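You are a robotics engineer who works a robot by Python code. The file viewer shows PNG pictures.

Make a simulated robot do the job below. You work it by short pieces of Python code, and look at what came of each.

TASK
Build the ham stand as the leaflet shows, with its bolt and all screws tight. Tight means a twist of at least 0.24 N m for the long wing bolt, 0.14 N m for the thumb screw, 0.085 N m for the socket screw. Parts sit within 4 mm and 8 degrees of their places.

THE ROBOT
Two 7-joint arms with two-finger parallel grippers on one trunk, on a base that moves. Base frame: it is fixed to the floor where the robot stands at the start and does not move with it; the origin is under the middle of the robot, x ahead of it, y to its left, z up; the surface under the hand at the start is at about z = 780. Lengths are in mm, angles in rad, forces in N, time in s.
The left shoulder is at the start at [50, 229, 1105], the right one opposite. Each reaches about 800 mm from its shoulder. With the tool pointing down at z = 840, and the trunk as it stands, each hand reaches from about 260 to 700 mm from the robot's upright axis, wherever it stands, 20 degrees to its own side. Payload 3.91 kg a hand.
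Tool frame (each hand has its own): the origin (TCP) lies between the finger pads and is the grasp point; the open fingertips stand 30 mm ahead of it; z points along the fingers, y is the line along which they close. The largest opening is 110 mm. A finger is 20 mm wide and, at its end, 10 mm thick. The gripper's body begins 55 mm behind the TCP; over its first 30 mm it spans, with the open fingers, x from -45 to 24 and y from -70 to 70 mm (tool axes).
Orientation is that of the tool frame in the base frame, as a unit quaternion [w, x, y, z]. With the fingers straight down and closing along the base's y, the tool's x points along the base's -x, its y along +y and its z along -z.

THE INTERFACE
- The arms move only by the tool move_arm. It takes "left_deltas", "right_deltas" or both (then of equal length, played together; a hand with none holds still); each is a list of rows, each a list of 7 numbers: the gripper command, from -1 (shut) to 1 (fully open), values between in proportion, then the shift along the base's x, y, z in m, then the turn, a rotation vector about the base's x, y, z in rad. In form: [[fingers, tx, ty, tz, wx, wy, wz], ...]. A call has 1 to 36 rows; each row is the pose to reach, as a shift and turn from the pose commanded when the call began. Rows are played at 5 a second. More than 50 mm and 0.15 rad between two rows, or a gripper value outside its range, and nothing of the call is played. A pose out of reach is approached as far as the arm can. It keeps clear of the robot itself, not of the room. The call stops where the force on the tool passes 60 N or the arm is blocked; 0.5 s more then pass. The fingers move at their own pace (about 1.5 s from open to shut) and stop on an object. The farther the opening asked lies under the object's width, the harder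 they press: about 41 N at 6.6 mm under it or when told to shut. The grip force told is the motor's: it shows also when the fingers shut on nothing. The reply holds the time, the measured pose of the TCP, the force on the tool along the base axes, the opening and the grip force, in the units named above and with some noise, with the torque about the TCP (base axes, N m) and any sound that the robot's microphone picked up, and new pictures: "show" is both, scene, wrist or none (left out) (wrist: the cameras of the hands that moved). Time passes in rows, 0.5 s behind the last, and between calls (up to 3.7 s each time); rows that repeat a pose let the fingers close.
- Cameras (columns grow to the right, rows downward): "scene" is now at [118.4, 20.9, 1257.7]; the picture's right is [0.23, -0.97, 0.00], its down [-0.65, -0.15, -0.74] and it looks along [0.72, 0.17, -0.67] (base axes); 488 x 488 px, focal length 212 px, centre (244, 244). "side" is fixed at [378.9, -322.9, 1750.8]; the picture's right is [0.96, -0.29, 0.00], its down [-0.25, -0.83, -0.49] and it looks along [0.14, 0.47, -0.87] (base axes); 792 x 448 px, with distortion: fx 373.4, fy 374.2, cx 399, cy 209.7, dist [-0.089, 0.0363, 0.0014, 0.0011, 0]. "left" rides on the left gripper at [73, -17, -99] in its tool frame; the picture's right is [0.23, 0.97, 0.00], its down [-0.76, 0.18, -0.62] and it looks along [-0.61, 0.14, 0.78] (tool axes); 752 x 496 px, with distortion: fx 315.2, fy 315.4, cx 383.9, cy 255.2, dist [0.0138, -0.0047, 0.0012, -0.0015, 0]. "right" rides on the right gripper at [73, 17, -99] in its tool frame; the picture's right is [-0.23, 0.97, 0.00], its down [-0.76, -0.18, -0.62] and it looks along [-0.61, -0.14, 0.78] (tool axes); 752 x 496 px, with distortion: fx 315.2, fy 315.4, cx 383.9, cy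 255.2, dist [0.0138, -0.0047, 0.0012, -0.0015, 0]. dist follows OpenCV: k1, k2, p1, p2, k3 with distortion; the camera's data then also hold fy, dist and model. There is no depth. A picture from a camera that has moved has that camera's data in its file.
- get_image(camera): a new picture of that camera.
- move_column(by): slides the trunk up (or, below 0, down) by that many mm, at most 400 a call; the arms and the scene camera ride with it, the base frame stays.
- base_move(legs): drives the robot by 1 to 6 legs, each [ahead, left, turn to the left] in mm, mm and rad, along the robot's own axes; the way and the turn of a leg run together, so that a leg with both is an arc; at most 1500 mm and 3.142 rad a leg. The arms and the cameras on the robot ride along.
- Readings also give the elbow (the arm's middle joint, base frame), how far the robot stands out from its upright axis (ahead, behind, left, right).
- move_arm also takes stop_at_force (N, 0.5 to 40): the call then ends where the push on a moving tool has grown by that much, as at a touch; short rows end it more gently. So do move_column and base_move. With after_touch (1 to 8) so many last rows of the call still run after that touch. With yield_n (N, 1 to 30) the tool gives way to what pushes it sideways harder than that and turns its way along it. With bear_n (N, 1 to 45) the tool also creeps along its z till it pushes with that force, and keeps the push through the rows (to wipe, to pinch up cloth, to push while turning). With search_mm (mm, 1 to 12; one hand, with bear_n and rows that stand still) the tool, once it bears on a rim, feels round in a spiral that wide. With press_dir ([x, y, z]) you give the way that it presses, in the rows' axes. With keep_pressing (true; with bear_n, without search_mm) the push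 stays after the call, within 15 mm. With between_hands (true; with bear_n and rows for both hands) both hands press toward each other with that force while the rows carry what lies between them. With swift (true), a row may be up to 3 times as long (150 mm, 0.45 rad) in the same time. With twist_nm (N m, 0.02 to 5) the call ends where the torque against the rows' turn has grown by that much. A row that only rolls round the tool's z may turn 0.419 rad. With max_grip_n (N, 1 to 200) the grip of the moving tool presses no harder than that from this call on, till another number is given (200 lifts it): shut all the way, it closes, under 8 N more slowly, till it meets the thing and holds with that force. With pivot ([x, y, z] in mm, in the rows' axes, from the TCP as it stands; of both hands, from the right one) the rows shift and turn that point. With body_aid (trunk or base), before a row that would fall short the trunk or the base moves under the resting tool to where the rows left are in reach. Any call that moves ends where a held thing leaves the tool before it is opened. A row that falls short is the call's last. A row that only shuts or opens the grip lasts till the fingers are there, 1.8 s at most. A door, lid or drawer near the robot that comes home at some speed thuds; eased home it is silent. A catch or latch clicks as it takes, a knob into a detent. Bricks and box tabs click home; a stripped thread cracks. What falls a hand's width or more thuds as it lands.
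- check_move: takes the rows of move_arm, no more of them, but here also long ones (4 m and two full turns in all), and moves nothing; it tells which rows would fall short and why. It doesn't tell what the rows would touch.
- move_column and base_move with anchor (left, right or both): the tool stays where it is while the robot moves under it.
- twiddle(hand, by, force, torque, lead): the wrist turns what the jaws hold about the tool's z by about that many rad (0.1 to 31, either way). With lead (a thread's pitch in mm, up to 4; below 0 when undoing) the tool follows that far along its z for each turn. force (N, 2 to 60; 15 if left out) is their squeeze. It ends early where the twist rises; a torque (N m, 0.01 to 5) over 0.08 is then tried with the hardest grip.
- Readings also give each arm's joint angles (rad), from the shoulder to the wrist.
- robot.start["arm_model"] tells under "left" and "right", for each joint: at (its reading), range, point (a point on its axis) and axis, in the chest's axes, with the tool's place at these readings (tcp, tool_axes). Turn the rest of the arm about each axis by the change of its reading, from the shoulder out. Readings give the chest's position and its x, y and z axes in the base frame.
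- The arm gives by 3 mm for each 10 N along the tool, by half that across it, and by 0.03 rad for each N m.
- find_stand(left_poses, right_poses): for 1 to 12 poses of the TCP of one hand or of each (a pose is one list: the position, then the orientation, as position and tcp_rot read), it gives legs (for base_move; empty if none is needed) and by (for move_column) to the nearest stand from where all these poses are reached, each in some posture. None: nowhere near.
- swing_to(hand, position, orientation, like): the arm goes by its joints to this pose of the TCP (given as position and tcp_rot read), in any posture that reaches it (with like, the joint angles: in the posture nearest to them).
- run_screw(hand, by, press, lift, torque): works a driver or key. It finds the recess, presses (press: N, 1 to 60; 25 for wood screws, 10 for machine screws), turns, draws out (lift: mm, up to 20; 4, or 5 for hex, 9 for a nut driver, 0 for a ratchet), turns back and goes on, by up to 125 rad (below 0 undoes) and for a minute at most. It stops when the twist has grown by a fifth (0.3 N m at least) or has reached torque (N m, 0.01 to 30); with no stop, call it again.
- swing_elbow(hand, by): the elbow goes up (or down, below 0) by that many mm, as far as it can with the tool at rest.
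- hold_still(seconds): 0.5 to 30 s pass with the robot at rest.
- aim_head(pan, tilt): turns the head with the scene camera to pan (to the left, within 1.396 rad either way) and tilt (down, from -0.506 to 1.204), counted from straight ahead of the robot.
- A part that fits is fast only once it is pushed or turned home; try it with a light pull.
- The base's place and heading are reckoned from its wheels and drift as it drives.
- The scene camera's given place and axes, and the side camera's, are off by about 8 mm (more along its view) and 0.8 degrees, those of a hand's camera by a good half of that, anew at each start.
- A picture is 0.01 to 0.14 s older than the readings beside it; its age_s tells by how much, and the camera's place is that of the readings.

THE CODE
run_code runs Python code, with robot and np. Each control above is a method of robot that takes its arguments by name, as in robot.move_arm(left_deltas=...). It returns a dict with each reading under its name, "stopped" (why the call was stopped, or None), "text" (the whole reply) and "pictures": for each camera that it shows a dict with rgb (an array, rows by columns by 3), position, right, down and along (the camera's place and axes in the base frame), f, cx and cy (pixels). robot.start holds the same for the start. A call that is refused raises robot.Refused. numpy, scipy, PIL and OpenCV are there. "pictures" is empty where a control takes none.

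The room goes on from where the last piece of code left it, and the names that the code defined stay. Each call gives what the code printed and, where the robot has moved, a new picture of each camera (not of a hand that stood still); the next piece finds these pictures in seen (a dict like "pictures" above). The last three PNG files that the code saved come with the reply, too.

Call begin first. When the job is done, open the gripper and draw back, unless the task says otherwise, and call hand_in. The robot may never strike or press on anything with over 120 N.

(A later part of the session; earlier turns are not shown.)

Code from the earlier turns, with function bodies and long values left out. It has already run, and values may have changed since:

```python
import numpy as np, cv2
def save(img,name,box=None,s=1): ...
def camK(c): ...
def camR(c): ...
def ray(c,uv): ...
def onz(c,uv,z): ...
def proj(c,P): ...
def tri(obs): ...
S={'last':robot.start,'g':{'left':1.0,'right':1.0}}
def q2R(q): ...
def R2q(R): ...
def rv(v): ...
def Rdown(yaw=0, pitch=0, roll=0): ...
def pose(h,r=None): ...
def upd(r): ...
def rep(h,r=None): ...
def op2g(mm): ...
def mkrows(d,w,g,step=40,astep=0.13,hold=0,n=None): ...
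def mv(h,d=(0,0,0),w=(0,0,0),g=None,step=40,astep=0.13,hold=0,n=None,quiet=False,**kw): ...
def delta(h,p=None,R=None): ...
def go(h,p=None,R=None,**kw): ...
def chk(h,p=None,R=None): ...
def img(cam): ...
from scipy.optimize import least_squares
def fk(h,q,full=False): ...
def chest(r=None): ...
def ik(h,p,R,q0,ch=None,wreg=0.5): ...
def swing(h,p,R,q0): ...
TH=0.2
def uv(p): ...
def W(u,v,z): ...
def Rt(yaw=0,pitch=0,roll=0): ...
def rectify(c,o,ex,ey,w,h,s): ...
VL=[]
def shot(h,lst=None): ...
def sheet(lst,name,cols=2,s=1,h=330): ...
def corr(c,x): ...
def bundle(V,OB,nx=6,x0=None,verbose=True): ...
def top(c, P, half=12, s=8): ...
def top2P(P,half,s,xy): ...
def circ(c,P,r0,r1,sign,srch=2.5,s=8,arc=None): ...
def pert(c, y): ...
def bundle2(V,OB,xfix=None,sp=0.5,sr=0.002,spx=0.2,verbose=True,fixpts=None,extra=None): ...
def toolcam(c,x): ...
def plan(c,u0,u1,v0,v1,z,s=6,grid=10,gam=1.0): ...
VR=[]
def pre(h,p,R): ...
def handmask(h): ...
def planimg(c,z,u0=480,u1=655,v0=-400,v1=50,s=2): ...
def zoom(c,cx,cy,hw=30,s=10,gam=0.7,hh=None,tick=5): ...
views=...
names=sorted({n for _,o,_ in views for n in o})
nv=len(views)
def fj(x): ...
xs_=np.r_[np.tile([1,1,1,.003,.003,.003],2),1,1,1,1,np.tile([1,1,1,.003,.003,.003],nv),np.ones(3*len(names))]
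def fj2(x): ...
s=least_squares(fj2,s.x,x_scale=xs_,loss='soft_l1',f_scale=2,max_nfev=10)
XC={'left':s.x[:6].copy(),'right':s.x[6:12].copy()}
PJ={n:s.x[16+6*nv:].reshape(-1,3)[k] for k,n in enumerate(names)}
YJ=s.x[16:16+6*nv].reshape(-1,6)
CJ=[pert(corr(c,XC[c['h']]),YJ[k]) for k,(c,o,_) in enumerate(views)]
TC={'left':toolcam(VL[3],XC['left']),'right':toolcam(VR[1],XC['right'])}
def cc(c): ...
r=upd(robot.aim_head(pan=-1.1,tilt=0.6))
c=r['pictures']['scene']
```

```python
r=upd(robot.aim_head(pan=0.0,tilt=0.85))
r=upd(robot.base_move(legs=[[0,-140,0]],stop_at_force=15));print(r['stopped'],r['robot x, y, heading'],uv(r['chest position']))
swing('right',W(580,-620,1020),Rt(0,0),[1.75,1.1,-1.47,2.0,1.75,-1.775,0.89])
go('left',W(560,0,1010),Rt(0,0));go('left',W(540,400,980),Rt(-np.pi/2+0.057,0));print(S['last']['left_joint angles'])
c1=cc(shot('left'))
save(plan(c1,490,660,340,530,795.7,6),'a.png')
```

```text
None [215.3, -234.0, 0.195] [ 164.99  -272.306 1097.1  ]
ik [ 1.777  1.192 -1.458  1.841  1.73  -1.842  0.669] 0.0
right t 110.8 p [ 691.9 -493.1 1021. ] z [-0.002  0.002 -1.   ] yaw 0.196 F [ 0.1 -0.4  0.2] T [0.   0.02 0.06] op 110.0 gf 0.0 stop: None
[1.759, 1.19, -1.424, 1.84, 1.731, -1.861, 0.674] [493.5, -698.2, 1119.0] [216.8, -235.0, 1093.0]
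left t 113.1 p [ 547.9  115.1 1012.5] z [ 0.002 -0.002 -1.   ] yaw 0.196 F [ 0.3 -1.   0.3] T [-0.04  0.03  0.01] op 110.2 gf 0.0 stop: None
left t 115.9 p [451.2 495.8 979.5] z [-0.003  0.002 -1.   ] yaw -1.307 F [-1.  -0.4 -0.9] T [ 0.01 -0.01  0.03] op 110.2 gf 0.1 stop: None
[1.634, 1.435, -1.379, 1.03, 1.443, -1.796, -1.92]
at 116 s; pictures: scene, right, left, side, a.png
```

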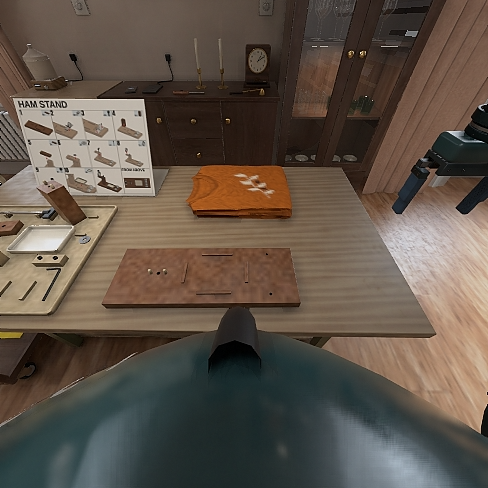

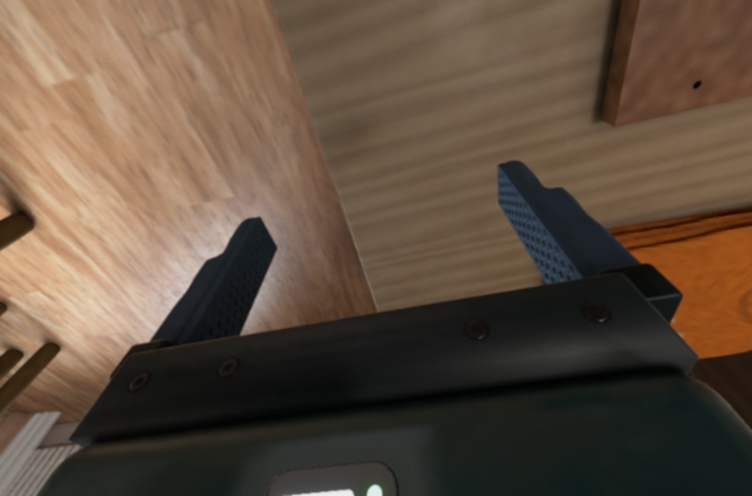

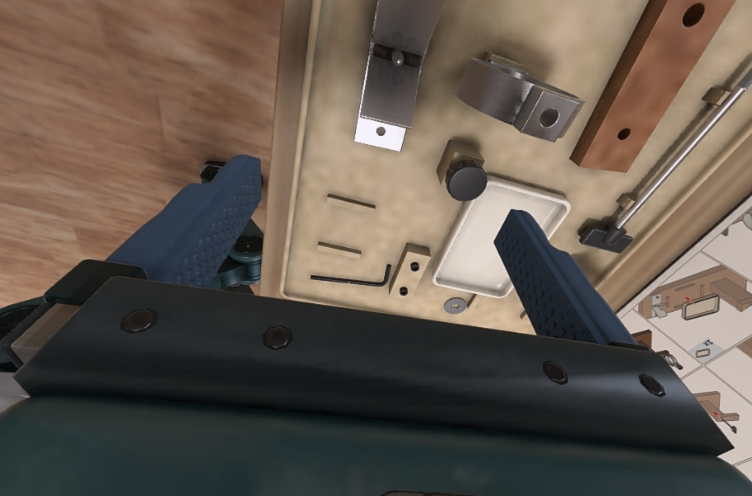

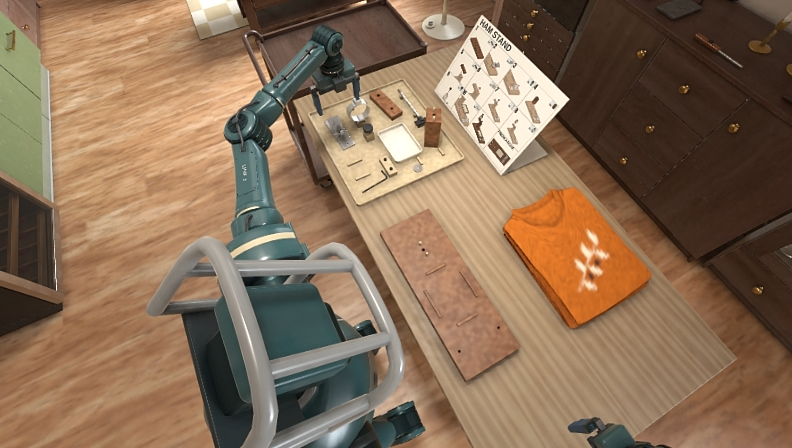

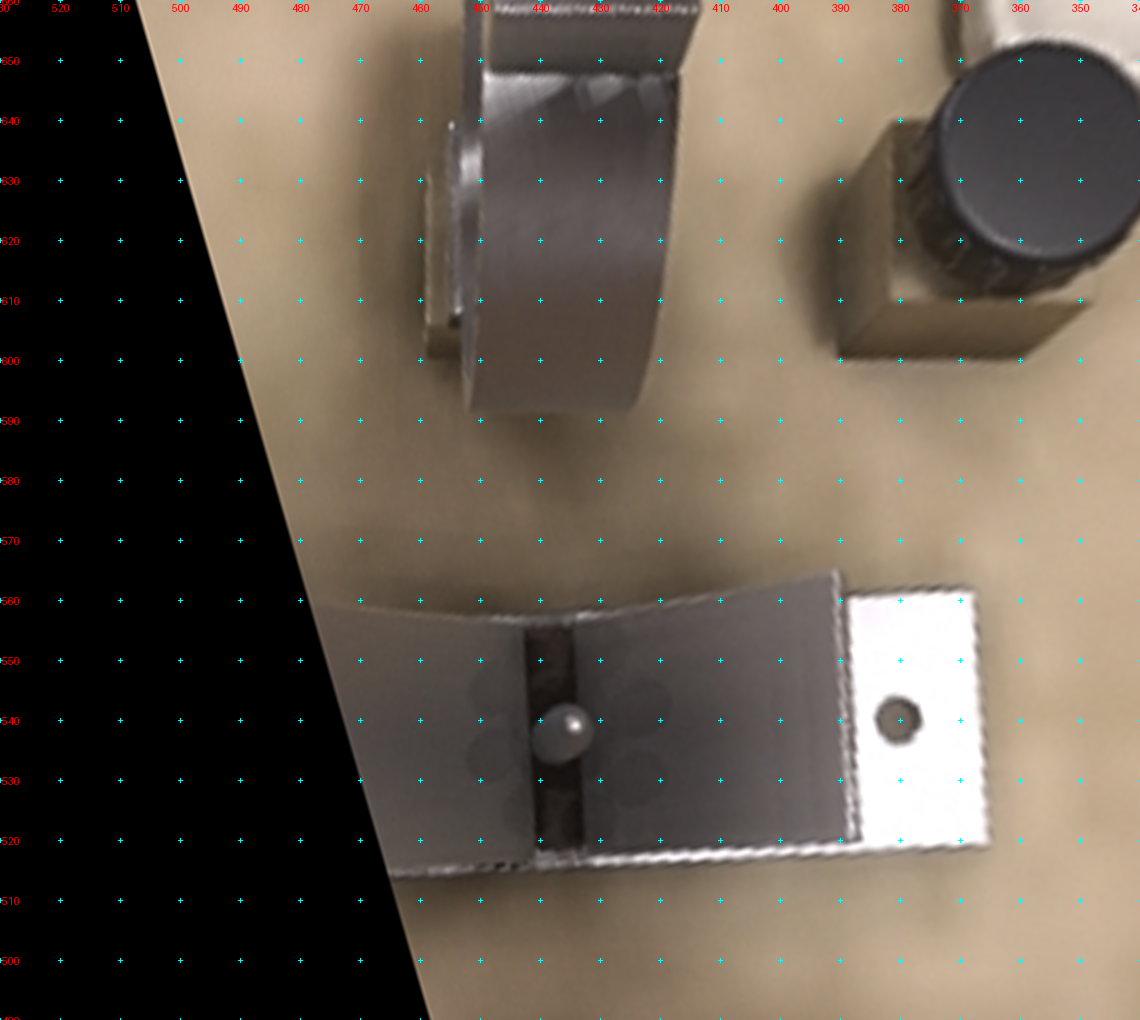

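```python
def fine(h,p=None,R=None,tol=0.3,atol=0.003,it=3,quiet=False,**kw):
    for k in range(it):
        d,w=delta(h,p,R)
        if k>0 and np.linalg.norm(d)<tol and np.linalg.norm(w)<atol: break
        r=mv(h,d,w,hold=1,quiet=True,**kw)
        if r['stopped']: break
    if not quiet: rp(h)
def tyaw(R): return np.arctan2(-R[0,1],R[1,1])-TH
def rp(h):
    r=S['last'];p,R=pose(h)
    print(h,'t',r['t'],'uvz',uv(p).round(2),'zaxis',uv(R[:,2]),'yaw %.3f'%tyaw(R),'F',uv(r[h+'_ft_force']).round(1),'T',uv(r[h+'_wrist_torque']).round(2),'op',r[h+'_opening'],'gf',r[h+'_gripper_force'],'stop:',r['stopped'], r.get('sound',''))
rep=lambda h,r=None: rp(h)
Rg=Rt(-np.pi/2+0.056,0)
go('left',W(538.7,405.5,900),Rg,g=op2g(58),hold=2)
fine('left',W(538.7,405.5,880),Rg)
c=shot('left')
```

```text
left t 117.3 uvz [537.63 406.29 901.1 ] zaxis [ 0.     0.003 -1.   ] yaw -1.523 F [-0.8  0.8 -0.9] T [-0.02 -0.03  0.03] op 57.7 gf 0.0 stop: None 
left t 119.2 uvz [539.3  405.95 881.3 ] zaxis [-0.005 -0.007 -1.   ] yaw -1.517 F [ 0.3 -0.4 -0.1] T [-0.01 -0.01  0.  ] op 57.7 gf 0.1 stop: None
at 120 s; pictures: scene, left, side
```

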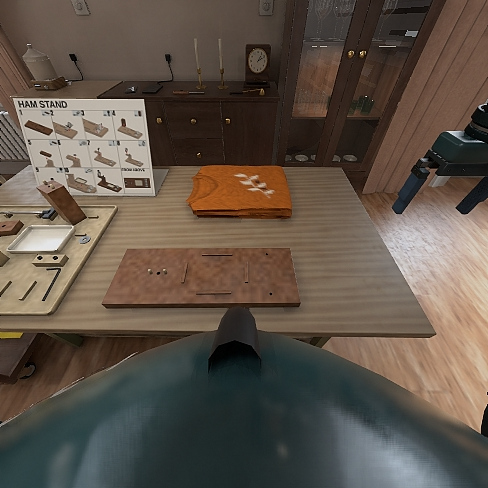

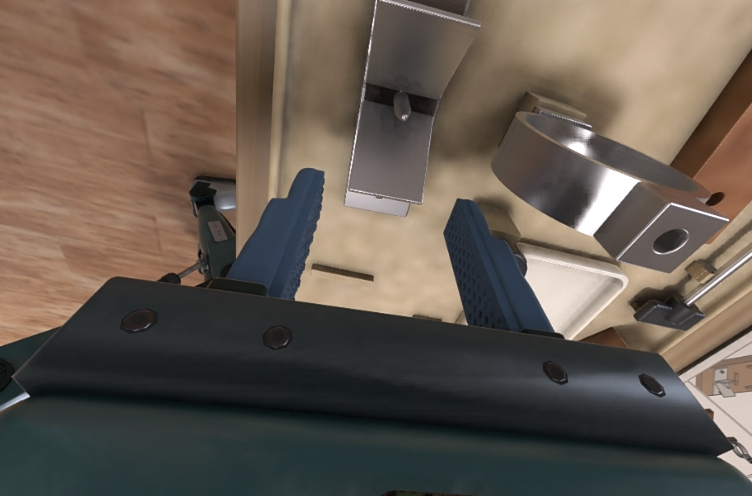

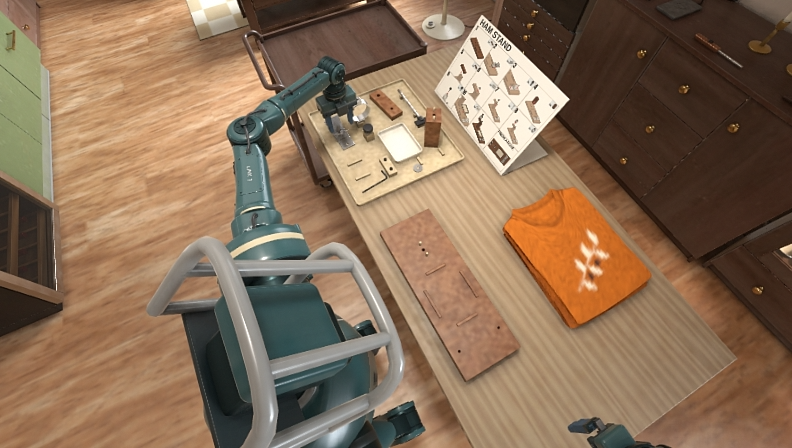

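```python
go('left',W(538.9,405.0,845),Rg,step=8,stop_at_force=4)
if not S['last']['stopped']:
    mv('left',g=-1,hold=1)
    cG0=shot('left');rp('left')
    mv('left',(0,0,20),step=10,hold=2)
    cG1=shot('left');rp('left')
    sheet([cG0,cG1],'a.png')
```

```text
left t 121.6 uvz [539.83 405.54 844.9 ] zaxis [-0.006 -0.005 -1.   ] yaw -1.517 F [ 0.3  0.5 -0.6] T [-0.02 -0.03  0.02] op 57.7 gf 0.1 stop: None 
left t 122.6 uvz [539.73 405.56 844.9 ] zaxis [-0.006 -0.005 -1.   ] yaw -1.517 F [-0.3 -0.5 -0.3] T [ 0.02 -0.04  0.  ] op 39.2 gf 40.7 stop: None 
left t 123.2 uvz [539.73 405.56 844.9 ] zaxis [-0.006 -0.005 -1.   ] yaw -1.517 F [0.3 0.3 0.2] T [-0.   -0.02  0.01] op 39.2 gf 40.7 stop: None 
left t 124.2 uvz [539.92 405.01 863.5 ] zaxis [-0.004 -0.001 -1.   ] yaw -1.513 F [ 0.1 -0.7 -3. ] T [-0.07  0.01 -0.01] op 39.2 gf 40.3 stop: None 
left t 124.7 uvz [539.75 405.14 863.3 ] zaxis [-0.006  0.    -1.   ] yaw -1.513 F [-0.1 -0.5 -3. ] T [-0.13 -0.    0.01] op 39.2 gf 40.9 stop: None
at 125 s; pictures: scene, left, side, a.png
```

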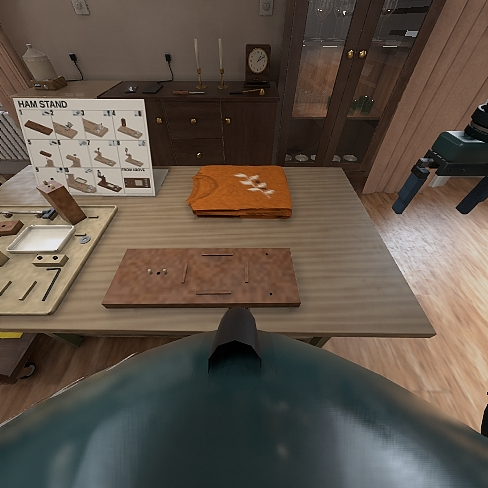

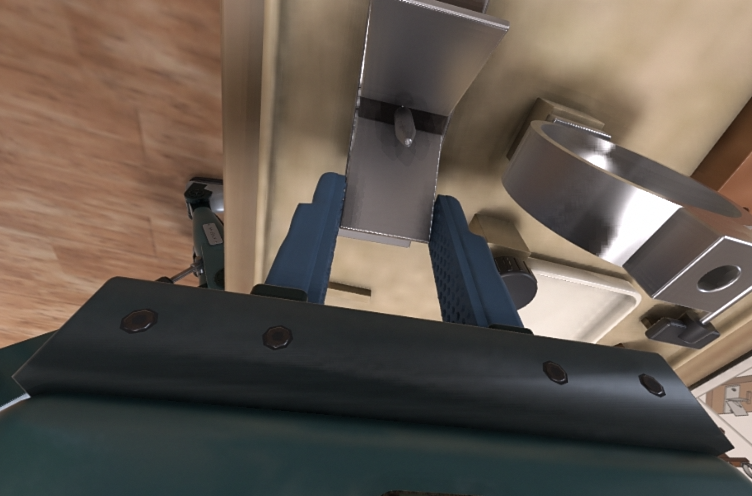

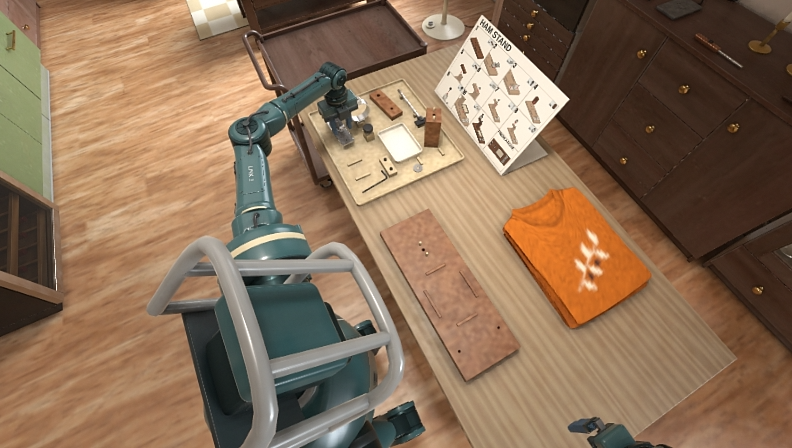

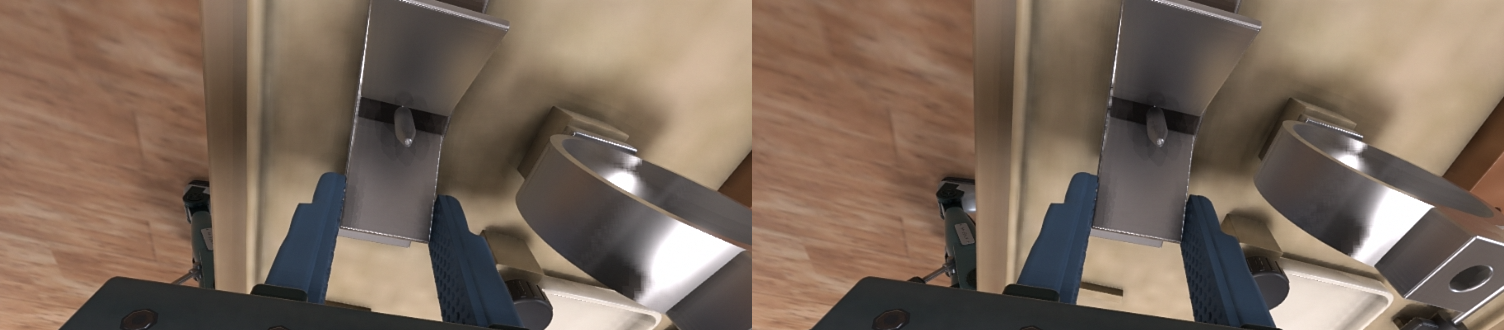

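```python
save(zoom(cG0,420,125,110,5,.9,hh=125),'a.png')
pG,RG=cG0['tool']
go('left',W(535,400,990),None,step=30)
go('left',W(560,50,990),Rt(-0.6,0),step=35)
go('left',W(600,-338,930),Rt(0,0),step=35)
print(S['last']['left_joint angles'])
cH=shot('left')
go('right',W(567,-480,960),Rt(np.pi/2,0.25));print(S['last']['right_joint angles'])
cr=shot('right')
```

```text
left t 126.1 uvz [538.56 399.26 991.5 ] zaxis [-0.006  0.    -1.   ] yaw -1.513 F [-0.2 -0.8 -3.8] T [-0.12 -0.02  0.  ] op 39.2 gf 41.0 stop: None 
left t 128.8 uvz [557.46  50.56 989.8 ] zaxis [ 0.009  0.005 -1.   ] yaw -0.603 F [-0.1 -0.6 -3.7] T [-0.07 -0.1  -0.01] op 39.2 gf 41.6 stop: None 
left t 131.7 uvz [ 598.69 -338.49  930.6 ] zaxis [-0.005 -0.006 -1.   ] yaw 0.002 F [-0.7  1.3 -5.5] T [-0.06 -0.13 -0.01] op 39.2 gf 41.0 stop: None 
[1.531, 0.063, -1.473, 1.457, 1.525, -1.656, 1.398]
right t 135.2 uvz [ 567.37 -479.38  958.7 ] zaxis [-0.     0.248 -0.969] yaw 1.571 F [1.  1.1 0.2] T [ 0.01  0.01 -0.06] op 110.0 gf 0.2 stop: None 
[1.473, 1.044, -1.326, 2.032, 1.737, -1.525, -0.585]
at 136 s; pictures: scene, right, left, side, a.png
```

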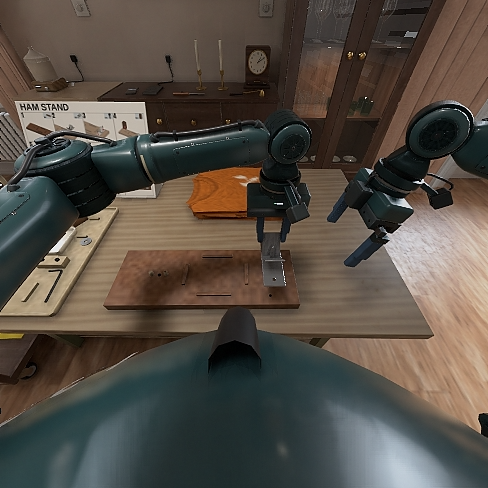

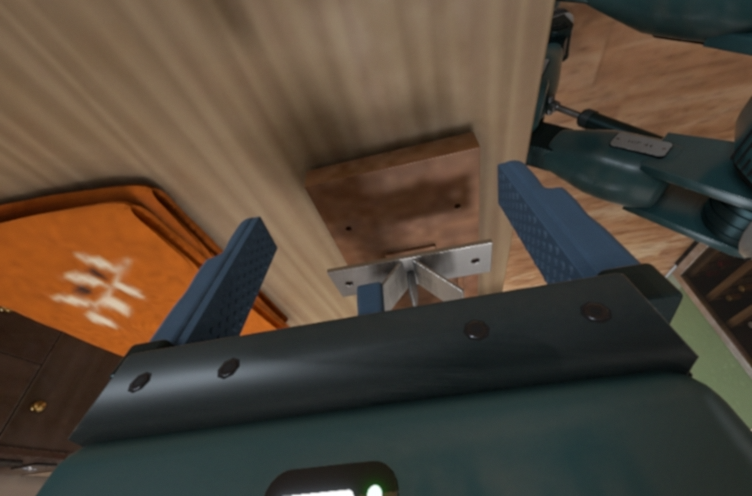

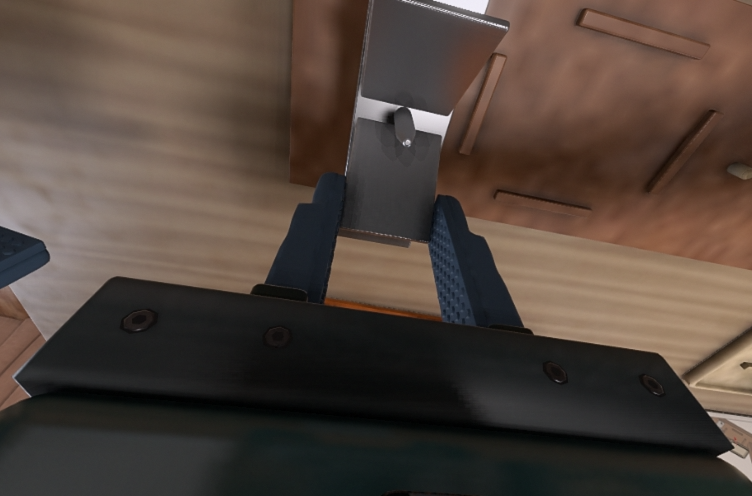

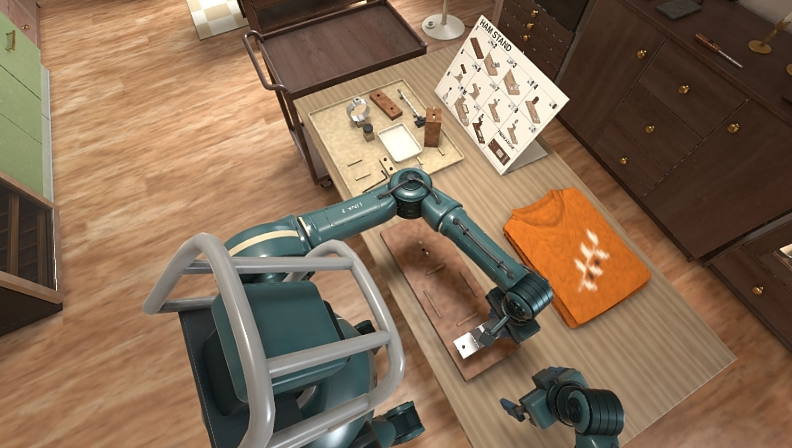

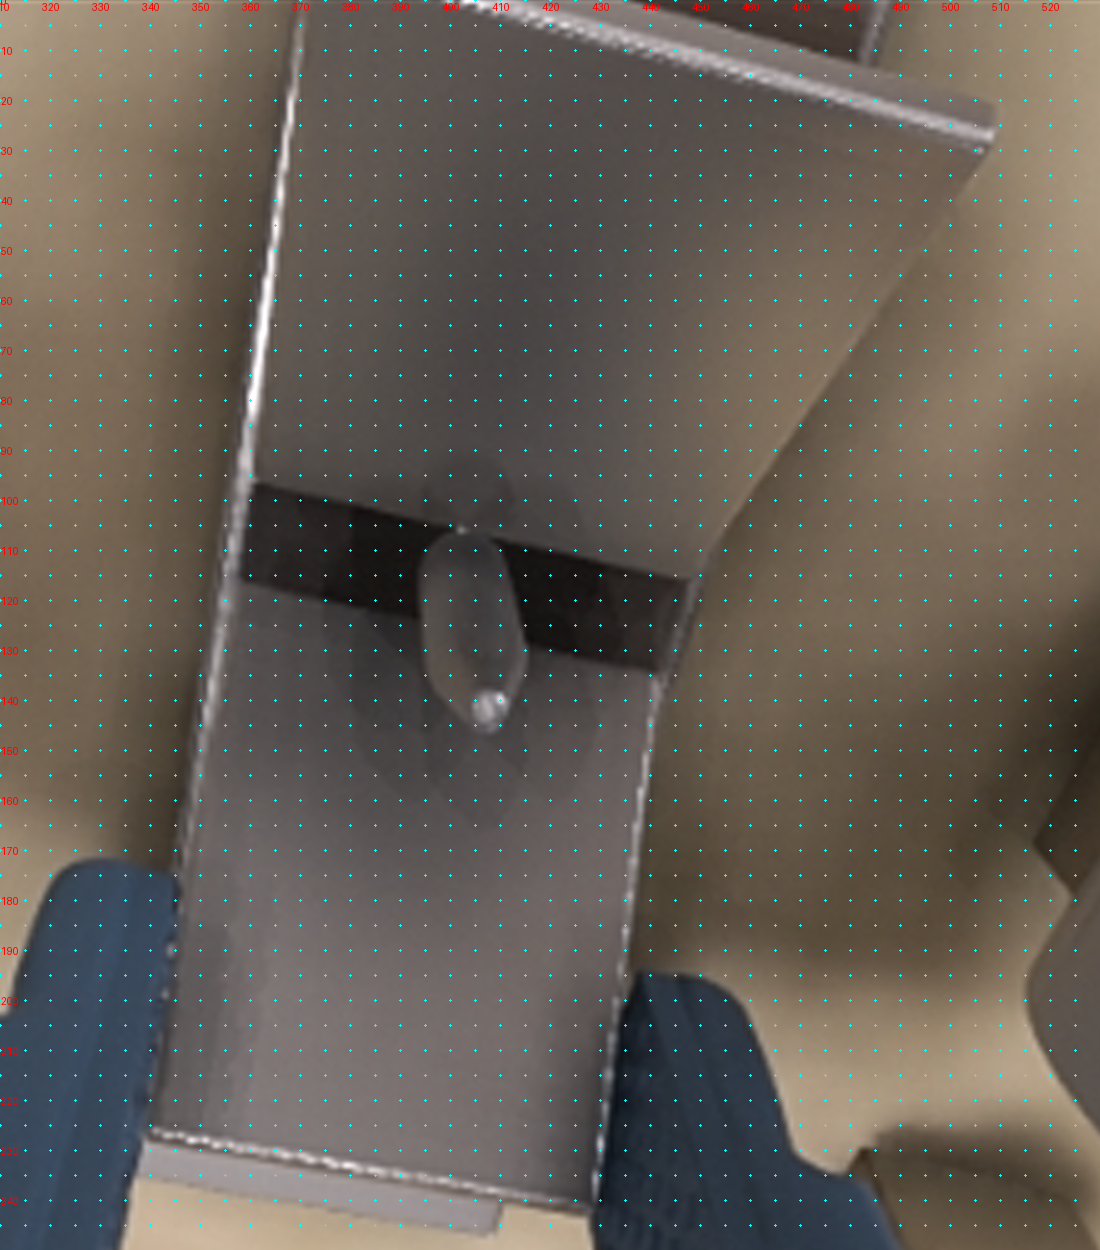

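```python
g0=cc(cG0)
pts=[onz(g0,p,795.7) for p in [(360,96),(447.5,116),(358,116),(442.5,134.5)]]
print([uv(p).round(2) for p in pts],uv(np.mean(pts,0)),uv(onz(g0,(407.5,142),830.5)))
print([uv(onz(g0,p,834.6)).round(2) for p in [(340,226),(428.5,241),(508.5,27.5)]])
ctr=np.mean(pts,0);ct=RG.T@(ctr-pG);print('centre in tool',ct)
go('right',W(567,-460,900),Rt(np.pi/2,0.2))
cr0=cc(shot('right'))
for n in('hN','hF'):
    p,rr,q=circ(cr0,PJ[n],2.4,4,1);print('R',n,uv(p),rr,q)
go('left',W(575,-270,900),Rt(0,0))
c=cc(shot('left'))
for n in('hN','hF'):
    p,rr,q=circ(c,PJ[n],2.4,4,1);print('L',n,uv(p),rr,q,proj(c,p))
```

```text
[array([517.03, 439.65, 795.7 ]), array([556.7, 442.1, 795.7]), array([517.94, 431.43, 795.7 ]), array([557.59, 433.92, 795.7 ])] [537.315 436.774 795.7  ] [537.35 437.09 830.5 ]
[array([520.23, 397.53, 834.6 ]), array([558.71, 400.08, 834.6 ]), array([554.45, 476.78, 834.6 ])]
centre in tool [31.543 -0.422 49.05 ]
right t 136.6 uvz [ 564.38 -460.4   899.5 ] zaxis [ 0.006  0.203 -0.979] yaw 1.572 F [1.1 0.4 0.4] T [-0.04 -0.02  0.01] op 110.0 gf 0.0 stop: None 
R hN [ 508.702 -341.188  810.171] 3.019093142238252 1.3099173480264688
R hF [ 624.884 -340.047  810.136] 2.8515100442430805 1.2646351111872773
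left t 138.0 uvz [ 575.7  -270.16  901.7 ] zaxis [-0.    -0.002 -1.   ] yaw -0.002 F [-0.5 -0.4 -3. ] T [-0.02 -0.16  0.03] op 39.2 gf 41.1 stop: None 
L hN [ 517.089 -341.386  810.171] 0.665407193812929 1.0972692445371535 [263.505  -1.975]
L hF [ 625.41  -337.536  810.136] 3.2704582181257607 1.943375256099336 [272.541 200.796]
at 138 s; pictures: scene, right, left, side
```

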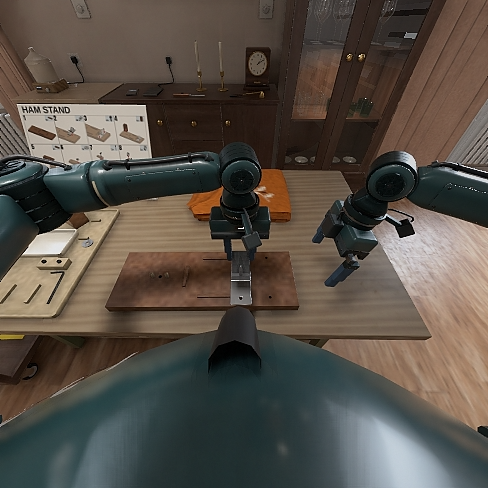

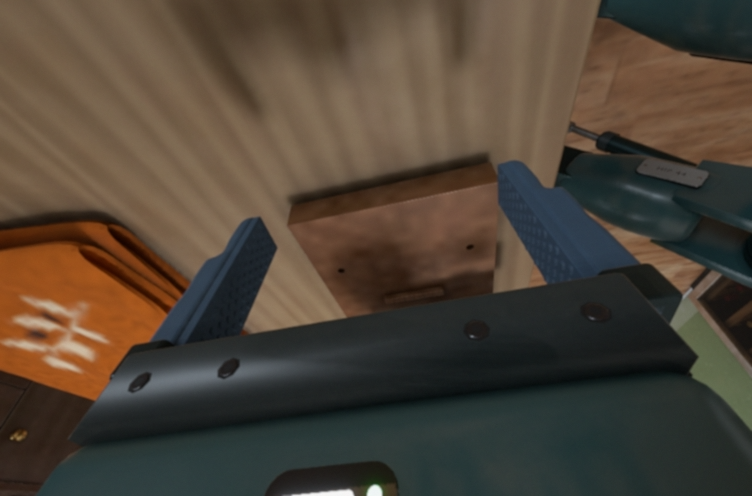

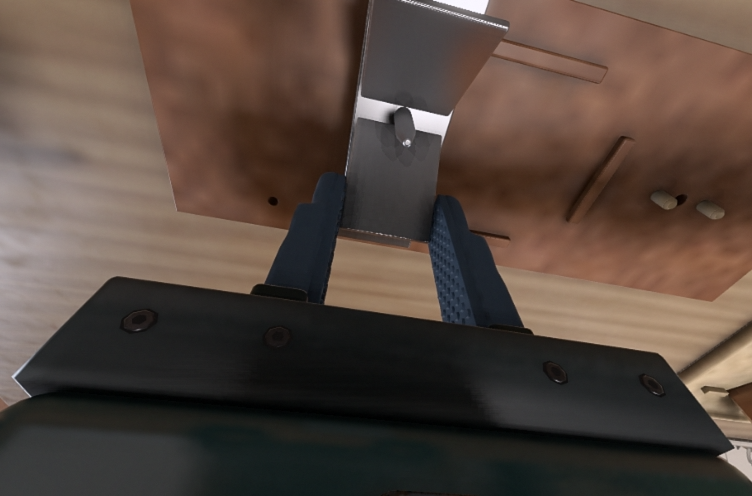

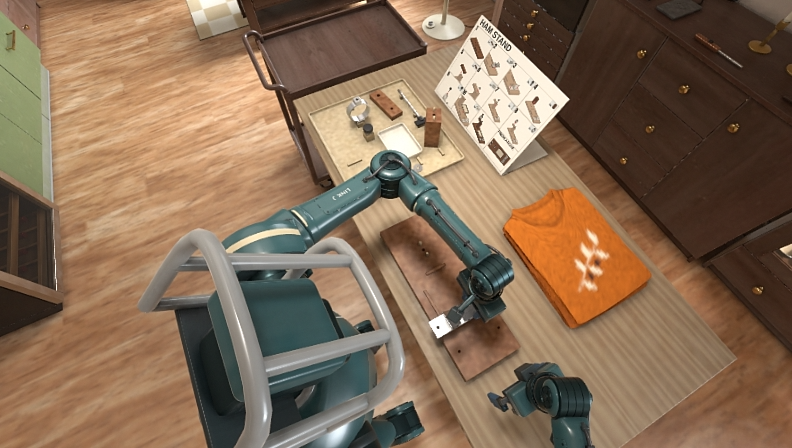

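```python
Rp=rv([0,0,np.pi/2+0.007-0.058])@RG
pp=W(567.3,-337.9,814.7)-Rp@ct;print(uv(pp))
go('left',pp+[0,0,25],Rp,step=25)
fine('left',pp+[0,0,5],Rp,step=10)
cr1=cc(shot('right'));rp('left')
hN0=circ(cr0,PJ['hN'],2.4,4,1)[0];hF0=circ(cr0,PJ['hF'],2.4,4,1)[0]
zt=(pose('left')[0]+pose('left')[1]@ct)[2];print('plate top',zt)
for h0 in(hN0,hF0):
    P_=h0.copy();P_[2]=zt;p,rr,q=circ(cr1,P_,3,4.4,1,srch=4);print(uv(p-h0),rr,q)
save(np.vstack([zoom(cr0,405,262,110,6,hh=45),zoom(cr1,405,262,110,6,hh=45)]),'a.png')
```

```text
[ 598.601 -337.079  863.9  ]
left t 139.5 uvz [ 598.75 -336.15  885.3 ] zaxis [-0.003 -0.008 -1.   ] yaw 0.008 F [-0.2  0.5 -3.4] T [ 0.02 -0.11  0.01] op 39.2 gf 40.8 stop: None 
left t 141.3 uvz [ 598.61 -336.33  868.3 ] zaxis [-0.001 -0.006 -1.   ] yaw -0.006 F [ 1.   0.6 -3.2] T [-0.03 -0.1  -0.01] op 39.2 gf 41.2 stop: None 
left t 141.8 uvz [ 597.36 -335.97  869.7 ] zaxis [-0.001 -0.006 -1.   ] yaw -0.004 F [ 0.1  0.1 -3.2] T [-0.   -0.12  0.  ] op 39.2 gf 40.5 stop: None 
plate top 820.6721174777746
[-1.312 -1.713 10.501] 3.2745775074189094 2.302692087118591
[-3.275 -2.299 10.536] 2.711712444521739 1.8242327440687491
at 142 s; pictures: scene, left, side, a.png
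```

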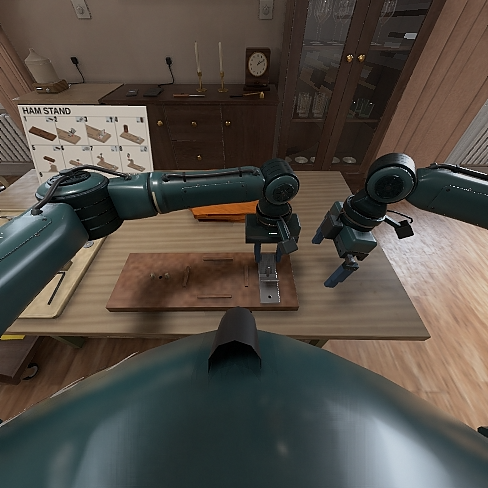

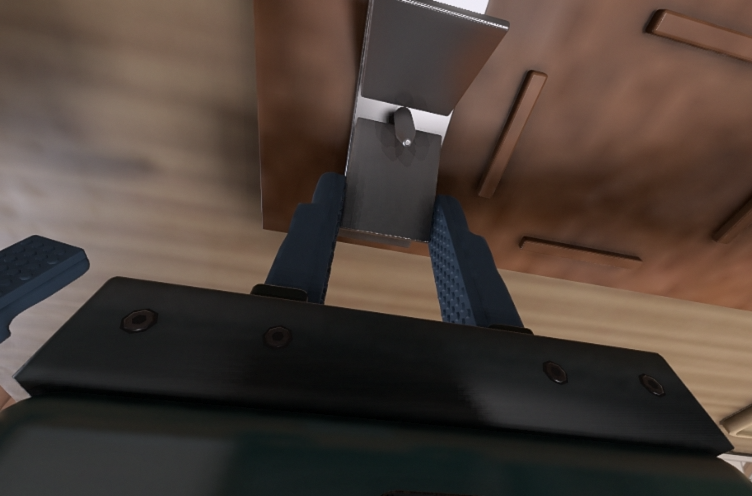

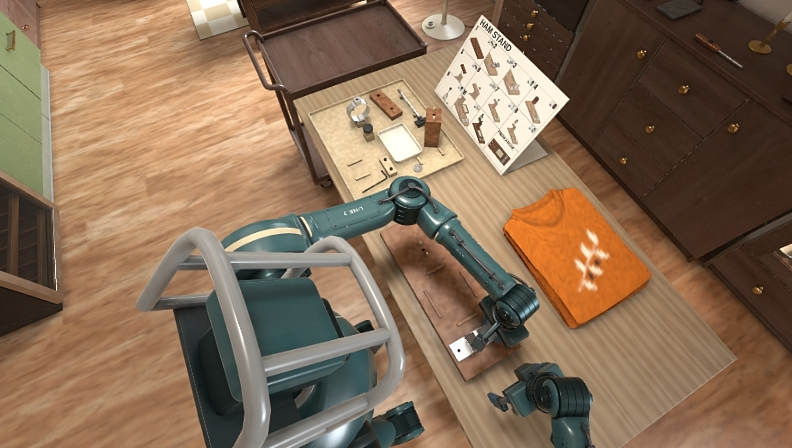

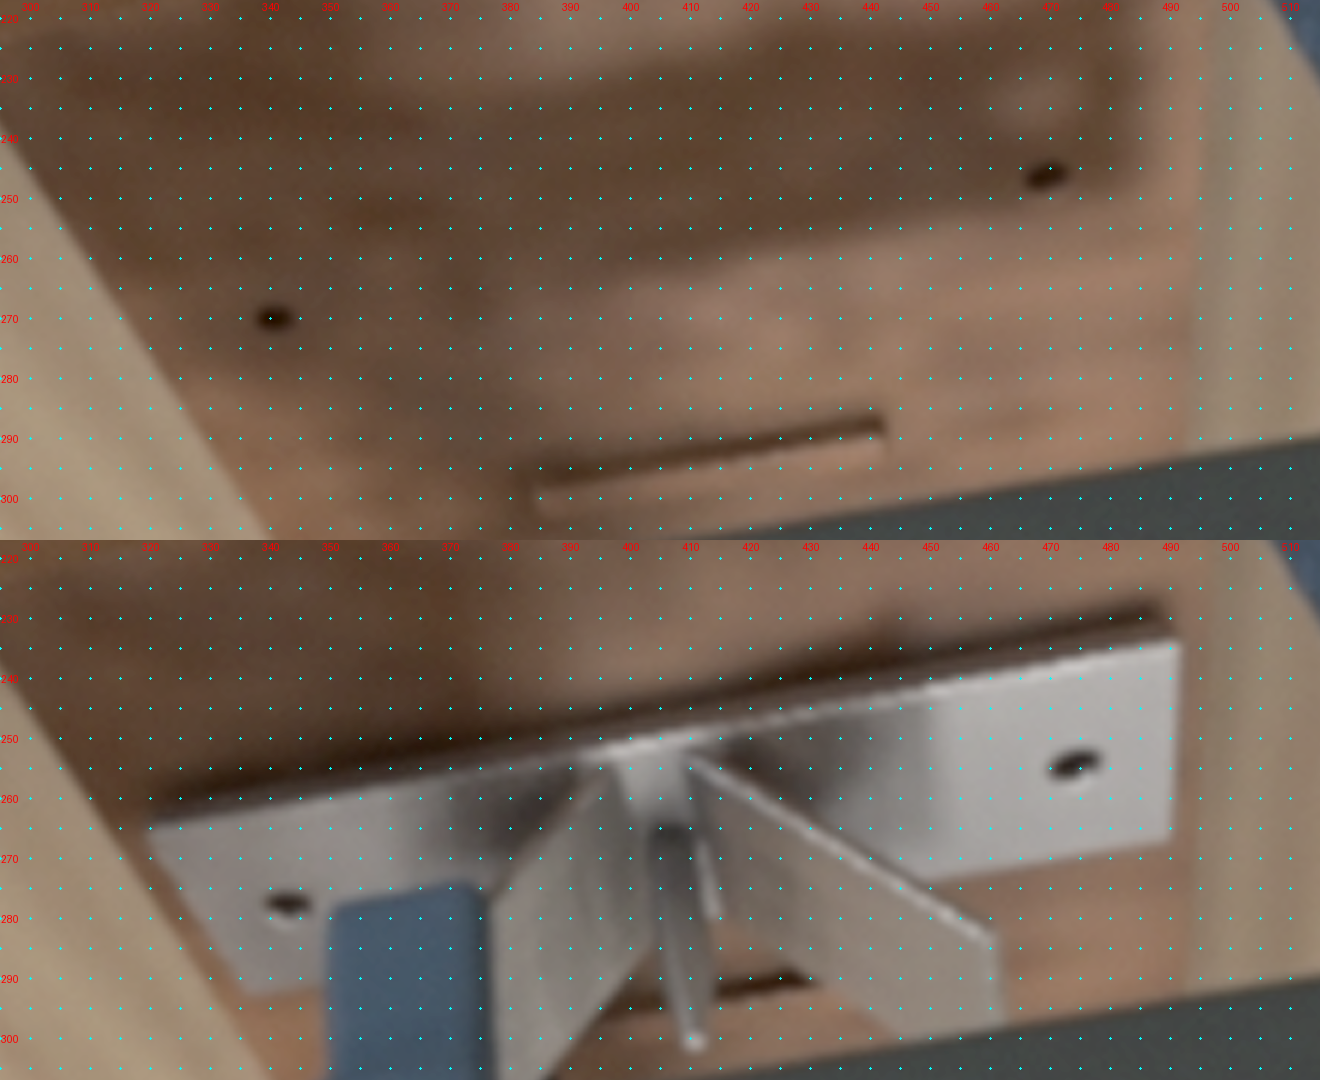

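```python
for k in range(5):
    upd(robot.hold_still(seconds=0.5));r=S['last'];print(r['t'],uv(r['left_position']).round(2),round(tyaw(pose('left')[1]),3),r['left_joint angles'],uv(r['chest position']).round(1))
for d in [(1,0,0),(1,0,0),(0,-1,0),(0,-1,0),(-1,0,0),(-1,0,0),(0,1,0)]:
    mv('left',W(*d),hold=1,quiet=True);a=uv(pose('left')[0]).round(2);upd(robot.hold_still(seconds=1));r=S['last'];print(d,a,uv(r['left_position']).round(2),round(tyaw(pose('left')[1]),3),r['left_joint angles'],uv(r['chest position']).round(1))
```

```text
142.3 [ 597.36 -335.97  869.7 ] -0.004 [1.405, 0.07, -1.55, 1.454, 1.405, -1.553, 1.382] [ 166.1 -272.2 1116.5]
142.8 [ 597.36 -335.97  869.7 ] -0.004 [1.405, 0.07, -1.55, 1.454, 1.405, -1.553, 1.382] [ 166.1 -272.2 1116.5]
143.3 [ 597.46 -335.99  869.7 ] -0.004 [1.405, 0.07, -1.55, 1.454, 1.405, -1.553, 1.382] [ 166.1 -272.2 1116.5]
143.9 [ 597.48 -335.9   869.7 ] -0.004 [1.405, 0.07, -1.55, 1.454, 1.405, -1.553, 1.382] [ 166.1 -272.2 1116.5]
144.4 [ 597.46 -335.99  869.7 ] -0.004 [1.405, 0.07, -1.55, 1.454, 1.405, -1.553, 1.382] [ 166.1 -272.2 1116.5]
(1, 0, 0) [ 599.48 -336.1   869.8 ] [ 599.34 -336.27  869.8 ] -0.004 [1.405, 0.07, -1.55, 1.449, 1.405, -1.553, 1.379] [ 166.1 -272.2 1116.5]
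(1, 0, 0) [ 599.69 -337.06  868.5 ] [ 599.55 -337.24  868.5 ] -0.004 [1.405, 0.068, -1.55, 1.443, 1.405, -1.553, 1.374] [ 166.1 -272.2 1116.5]
(0, -1, 0) [ 599.96 -337.73  869.4 ] [ 599.96 -337.73  869.3 ] -0.004 [1.405, 0.065, -1.55, 1.438, 1.405, -1.553, 1.374] [ 166.1 -272.2 1116.5]
(0, -1, 0) [ 600.35 -338.83  867.9 ] [ 600.25 -338.81  867.8 ] -0.004 [1.403, 0.061, -1.55, 1.438, 1.405, -1.553, 1.377] [ 166.1 -272.2 1116.5]
(-1, 0, 0) [ 598.45 -338.64  868.  ] [ 598.47 -338.55  867.9 ] -0.004 [1.403, 0.063, -1.55, 1.442, 1.405, -1.553, 1.379] [ 166.1 -272.2 1116.5]
(-1, 0, 0) [ 598.63 -338.27  870.5 ] [ 598.77 -338.1   870.5 ] -0.004 [1.405, 0.063, -1.548, 1.445, 1.405, -1.555, 1.382] [ 166.1 -272.2 1116.5]
(0, 1, 0) [ 599.02 -337.84  869.1 ] [ 599.02 -337.84  869.1 ] -0.004 [1.403, 0.066, -1.548, 1.447, 1.405, -1.555, 1.381] [ 166.1 -272.2 1116.5]
at 155 s; pictures: scene, side
```

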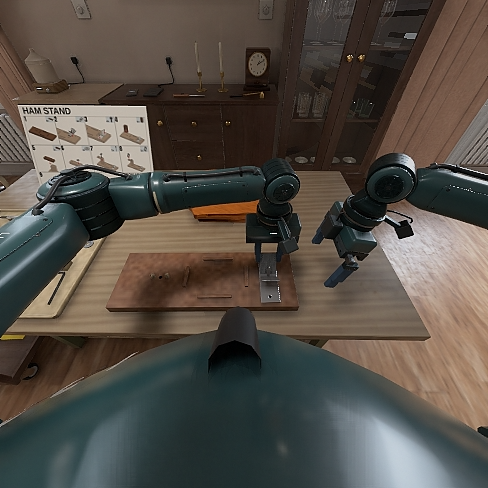

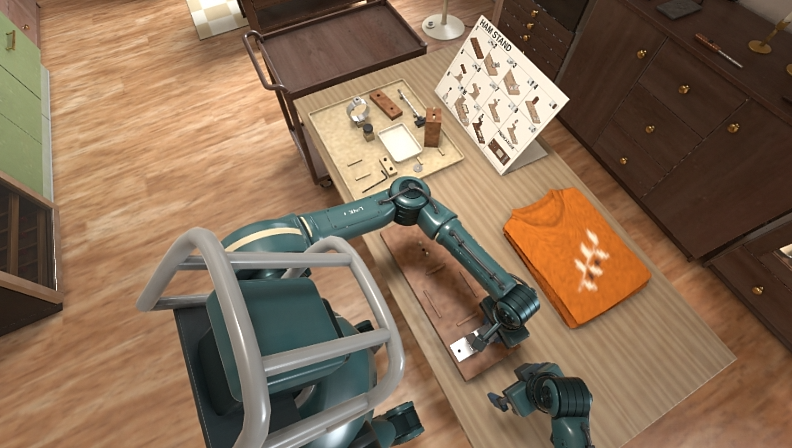

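```python
def fine(h,p=None,R=None,tol=0.5,atol=0.006,it=6,ztol=None,quiet=False,**kw):
    for k in range(it):
        d,w=delta(h,p,R)
        if k>0 and np.linalg.norm(d[:2])<tol and abs(d[2])<(ztol or 2*tol) and np.linalg.norm(w)<atol: break
        gn=1 if k==0 else 1/(k+1)**0.8
        r=mv(h,d*gn,w*gn,hold=1,quiet=True,**kw)
        if r['stopped']: break
    if not quiet: rp(h)
def touch(h,dist,f=2,step=1.5,d=(0,0,-1),**kw):
    return mv(h,np.array(d,float)*dist,step=max(step,dist/35),stop_at_force=f,**kw)
fine('left',pp+[0,0,3],Rp)
r=touch('left',7,3,0.6);print(r['text'][:300])
def plateerr():
    c=cc(shot('right'));out=[]
    for h0 in(hN0,hF0):
        P_=h0.copy();P_[2]=814.7;p,rr,q=circ(c,P_,3.6,4.0,0,srch=3);out.append(uv(p-h0)[:2])
    print(out);return c
cr2=plateerr();rp('left')
save(np.vstack([zoom(cr0,405,262,110,6,hh=45),zoom(cr2,405,262,110,6,hh=45)]),'a.png')
```

```text
left t 158.0 uvz [ 598.87 -336.59  868.3 ] zaxis [ 0.007 -0.007 -1.   ] yaw 0.002 F [ 0.3 -0.3 -2.3] T [ 0.05 -0.03 -0.01] op 39.2 gf 41.1 stop: None 
left t 159.5 uvz [ 599.12 -336.33  866.9 ] zaxis [ 0.004 -0.004 -1.   ] yaw 0.000 F [-0.4 -0.8 -3.2] T [ 0.01 -0.06  0.  ] op 39.2 gf 40.4 stop: stopped in row 5 (left hand): the force on the tool changed by as much as was asked; the commanded pose now lies on the row's line, as far along as the tool got 
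t: 159.5
left_position: [654.0, -210.6, 866.9]
left_tcp_rot: [0.002, -0.1, 0.995, -0.002]
left_ft_force: [-0.2, -0.9, -3.2]
left_wrist_torque: [0.02, -0.06, 0.0]
left_opening: 39.2
left_gripper_force: 40.4
left_joint angles: [1.398, 0.066, -1.552, 1.445, 1.396, -1.553, 1.386]
left_elbow: [523.2, 62.
[array([-0.484,  0.95 ]), array([-0.201,  1.557])]
left t 160.0 uvz [ 599.24 -336.25  867.  ] zaxis [ 0.004 -0.004 -1.   ] yaw 0.000 F [ 0.2 -0.6 -3.2] T [ 0.02 -0.04 -0.02] op 39.2 gf 40.8 stop: None
at 160 s; pictures: scene, left, side, a.png
```

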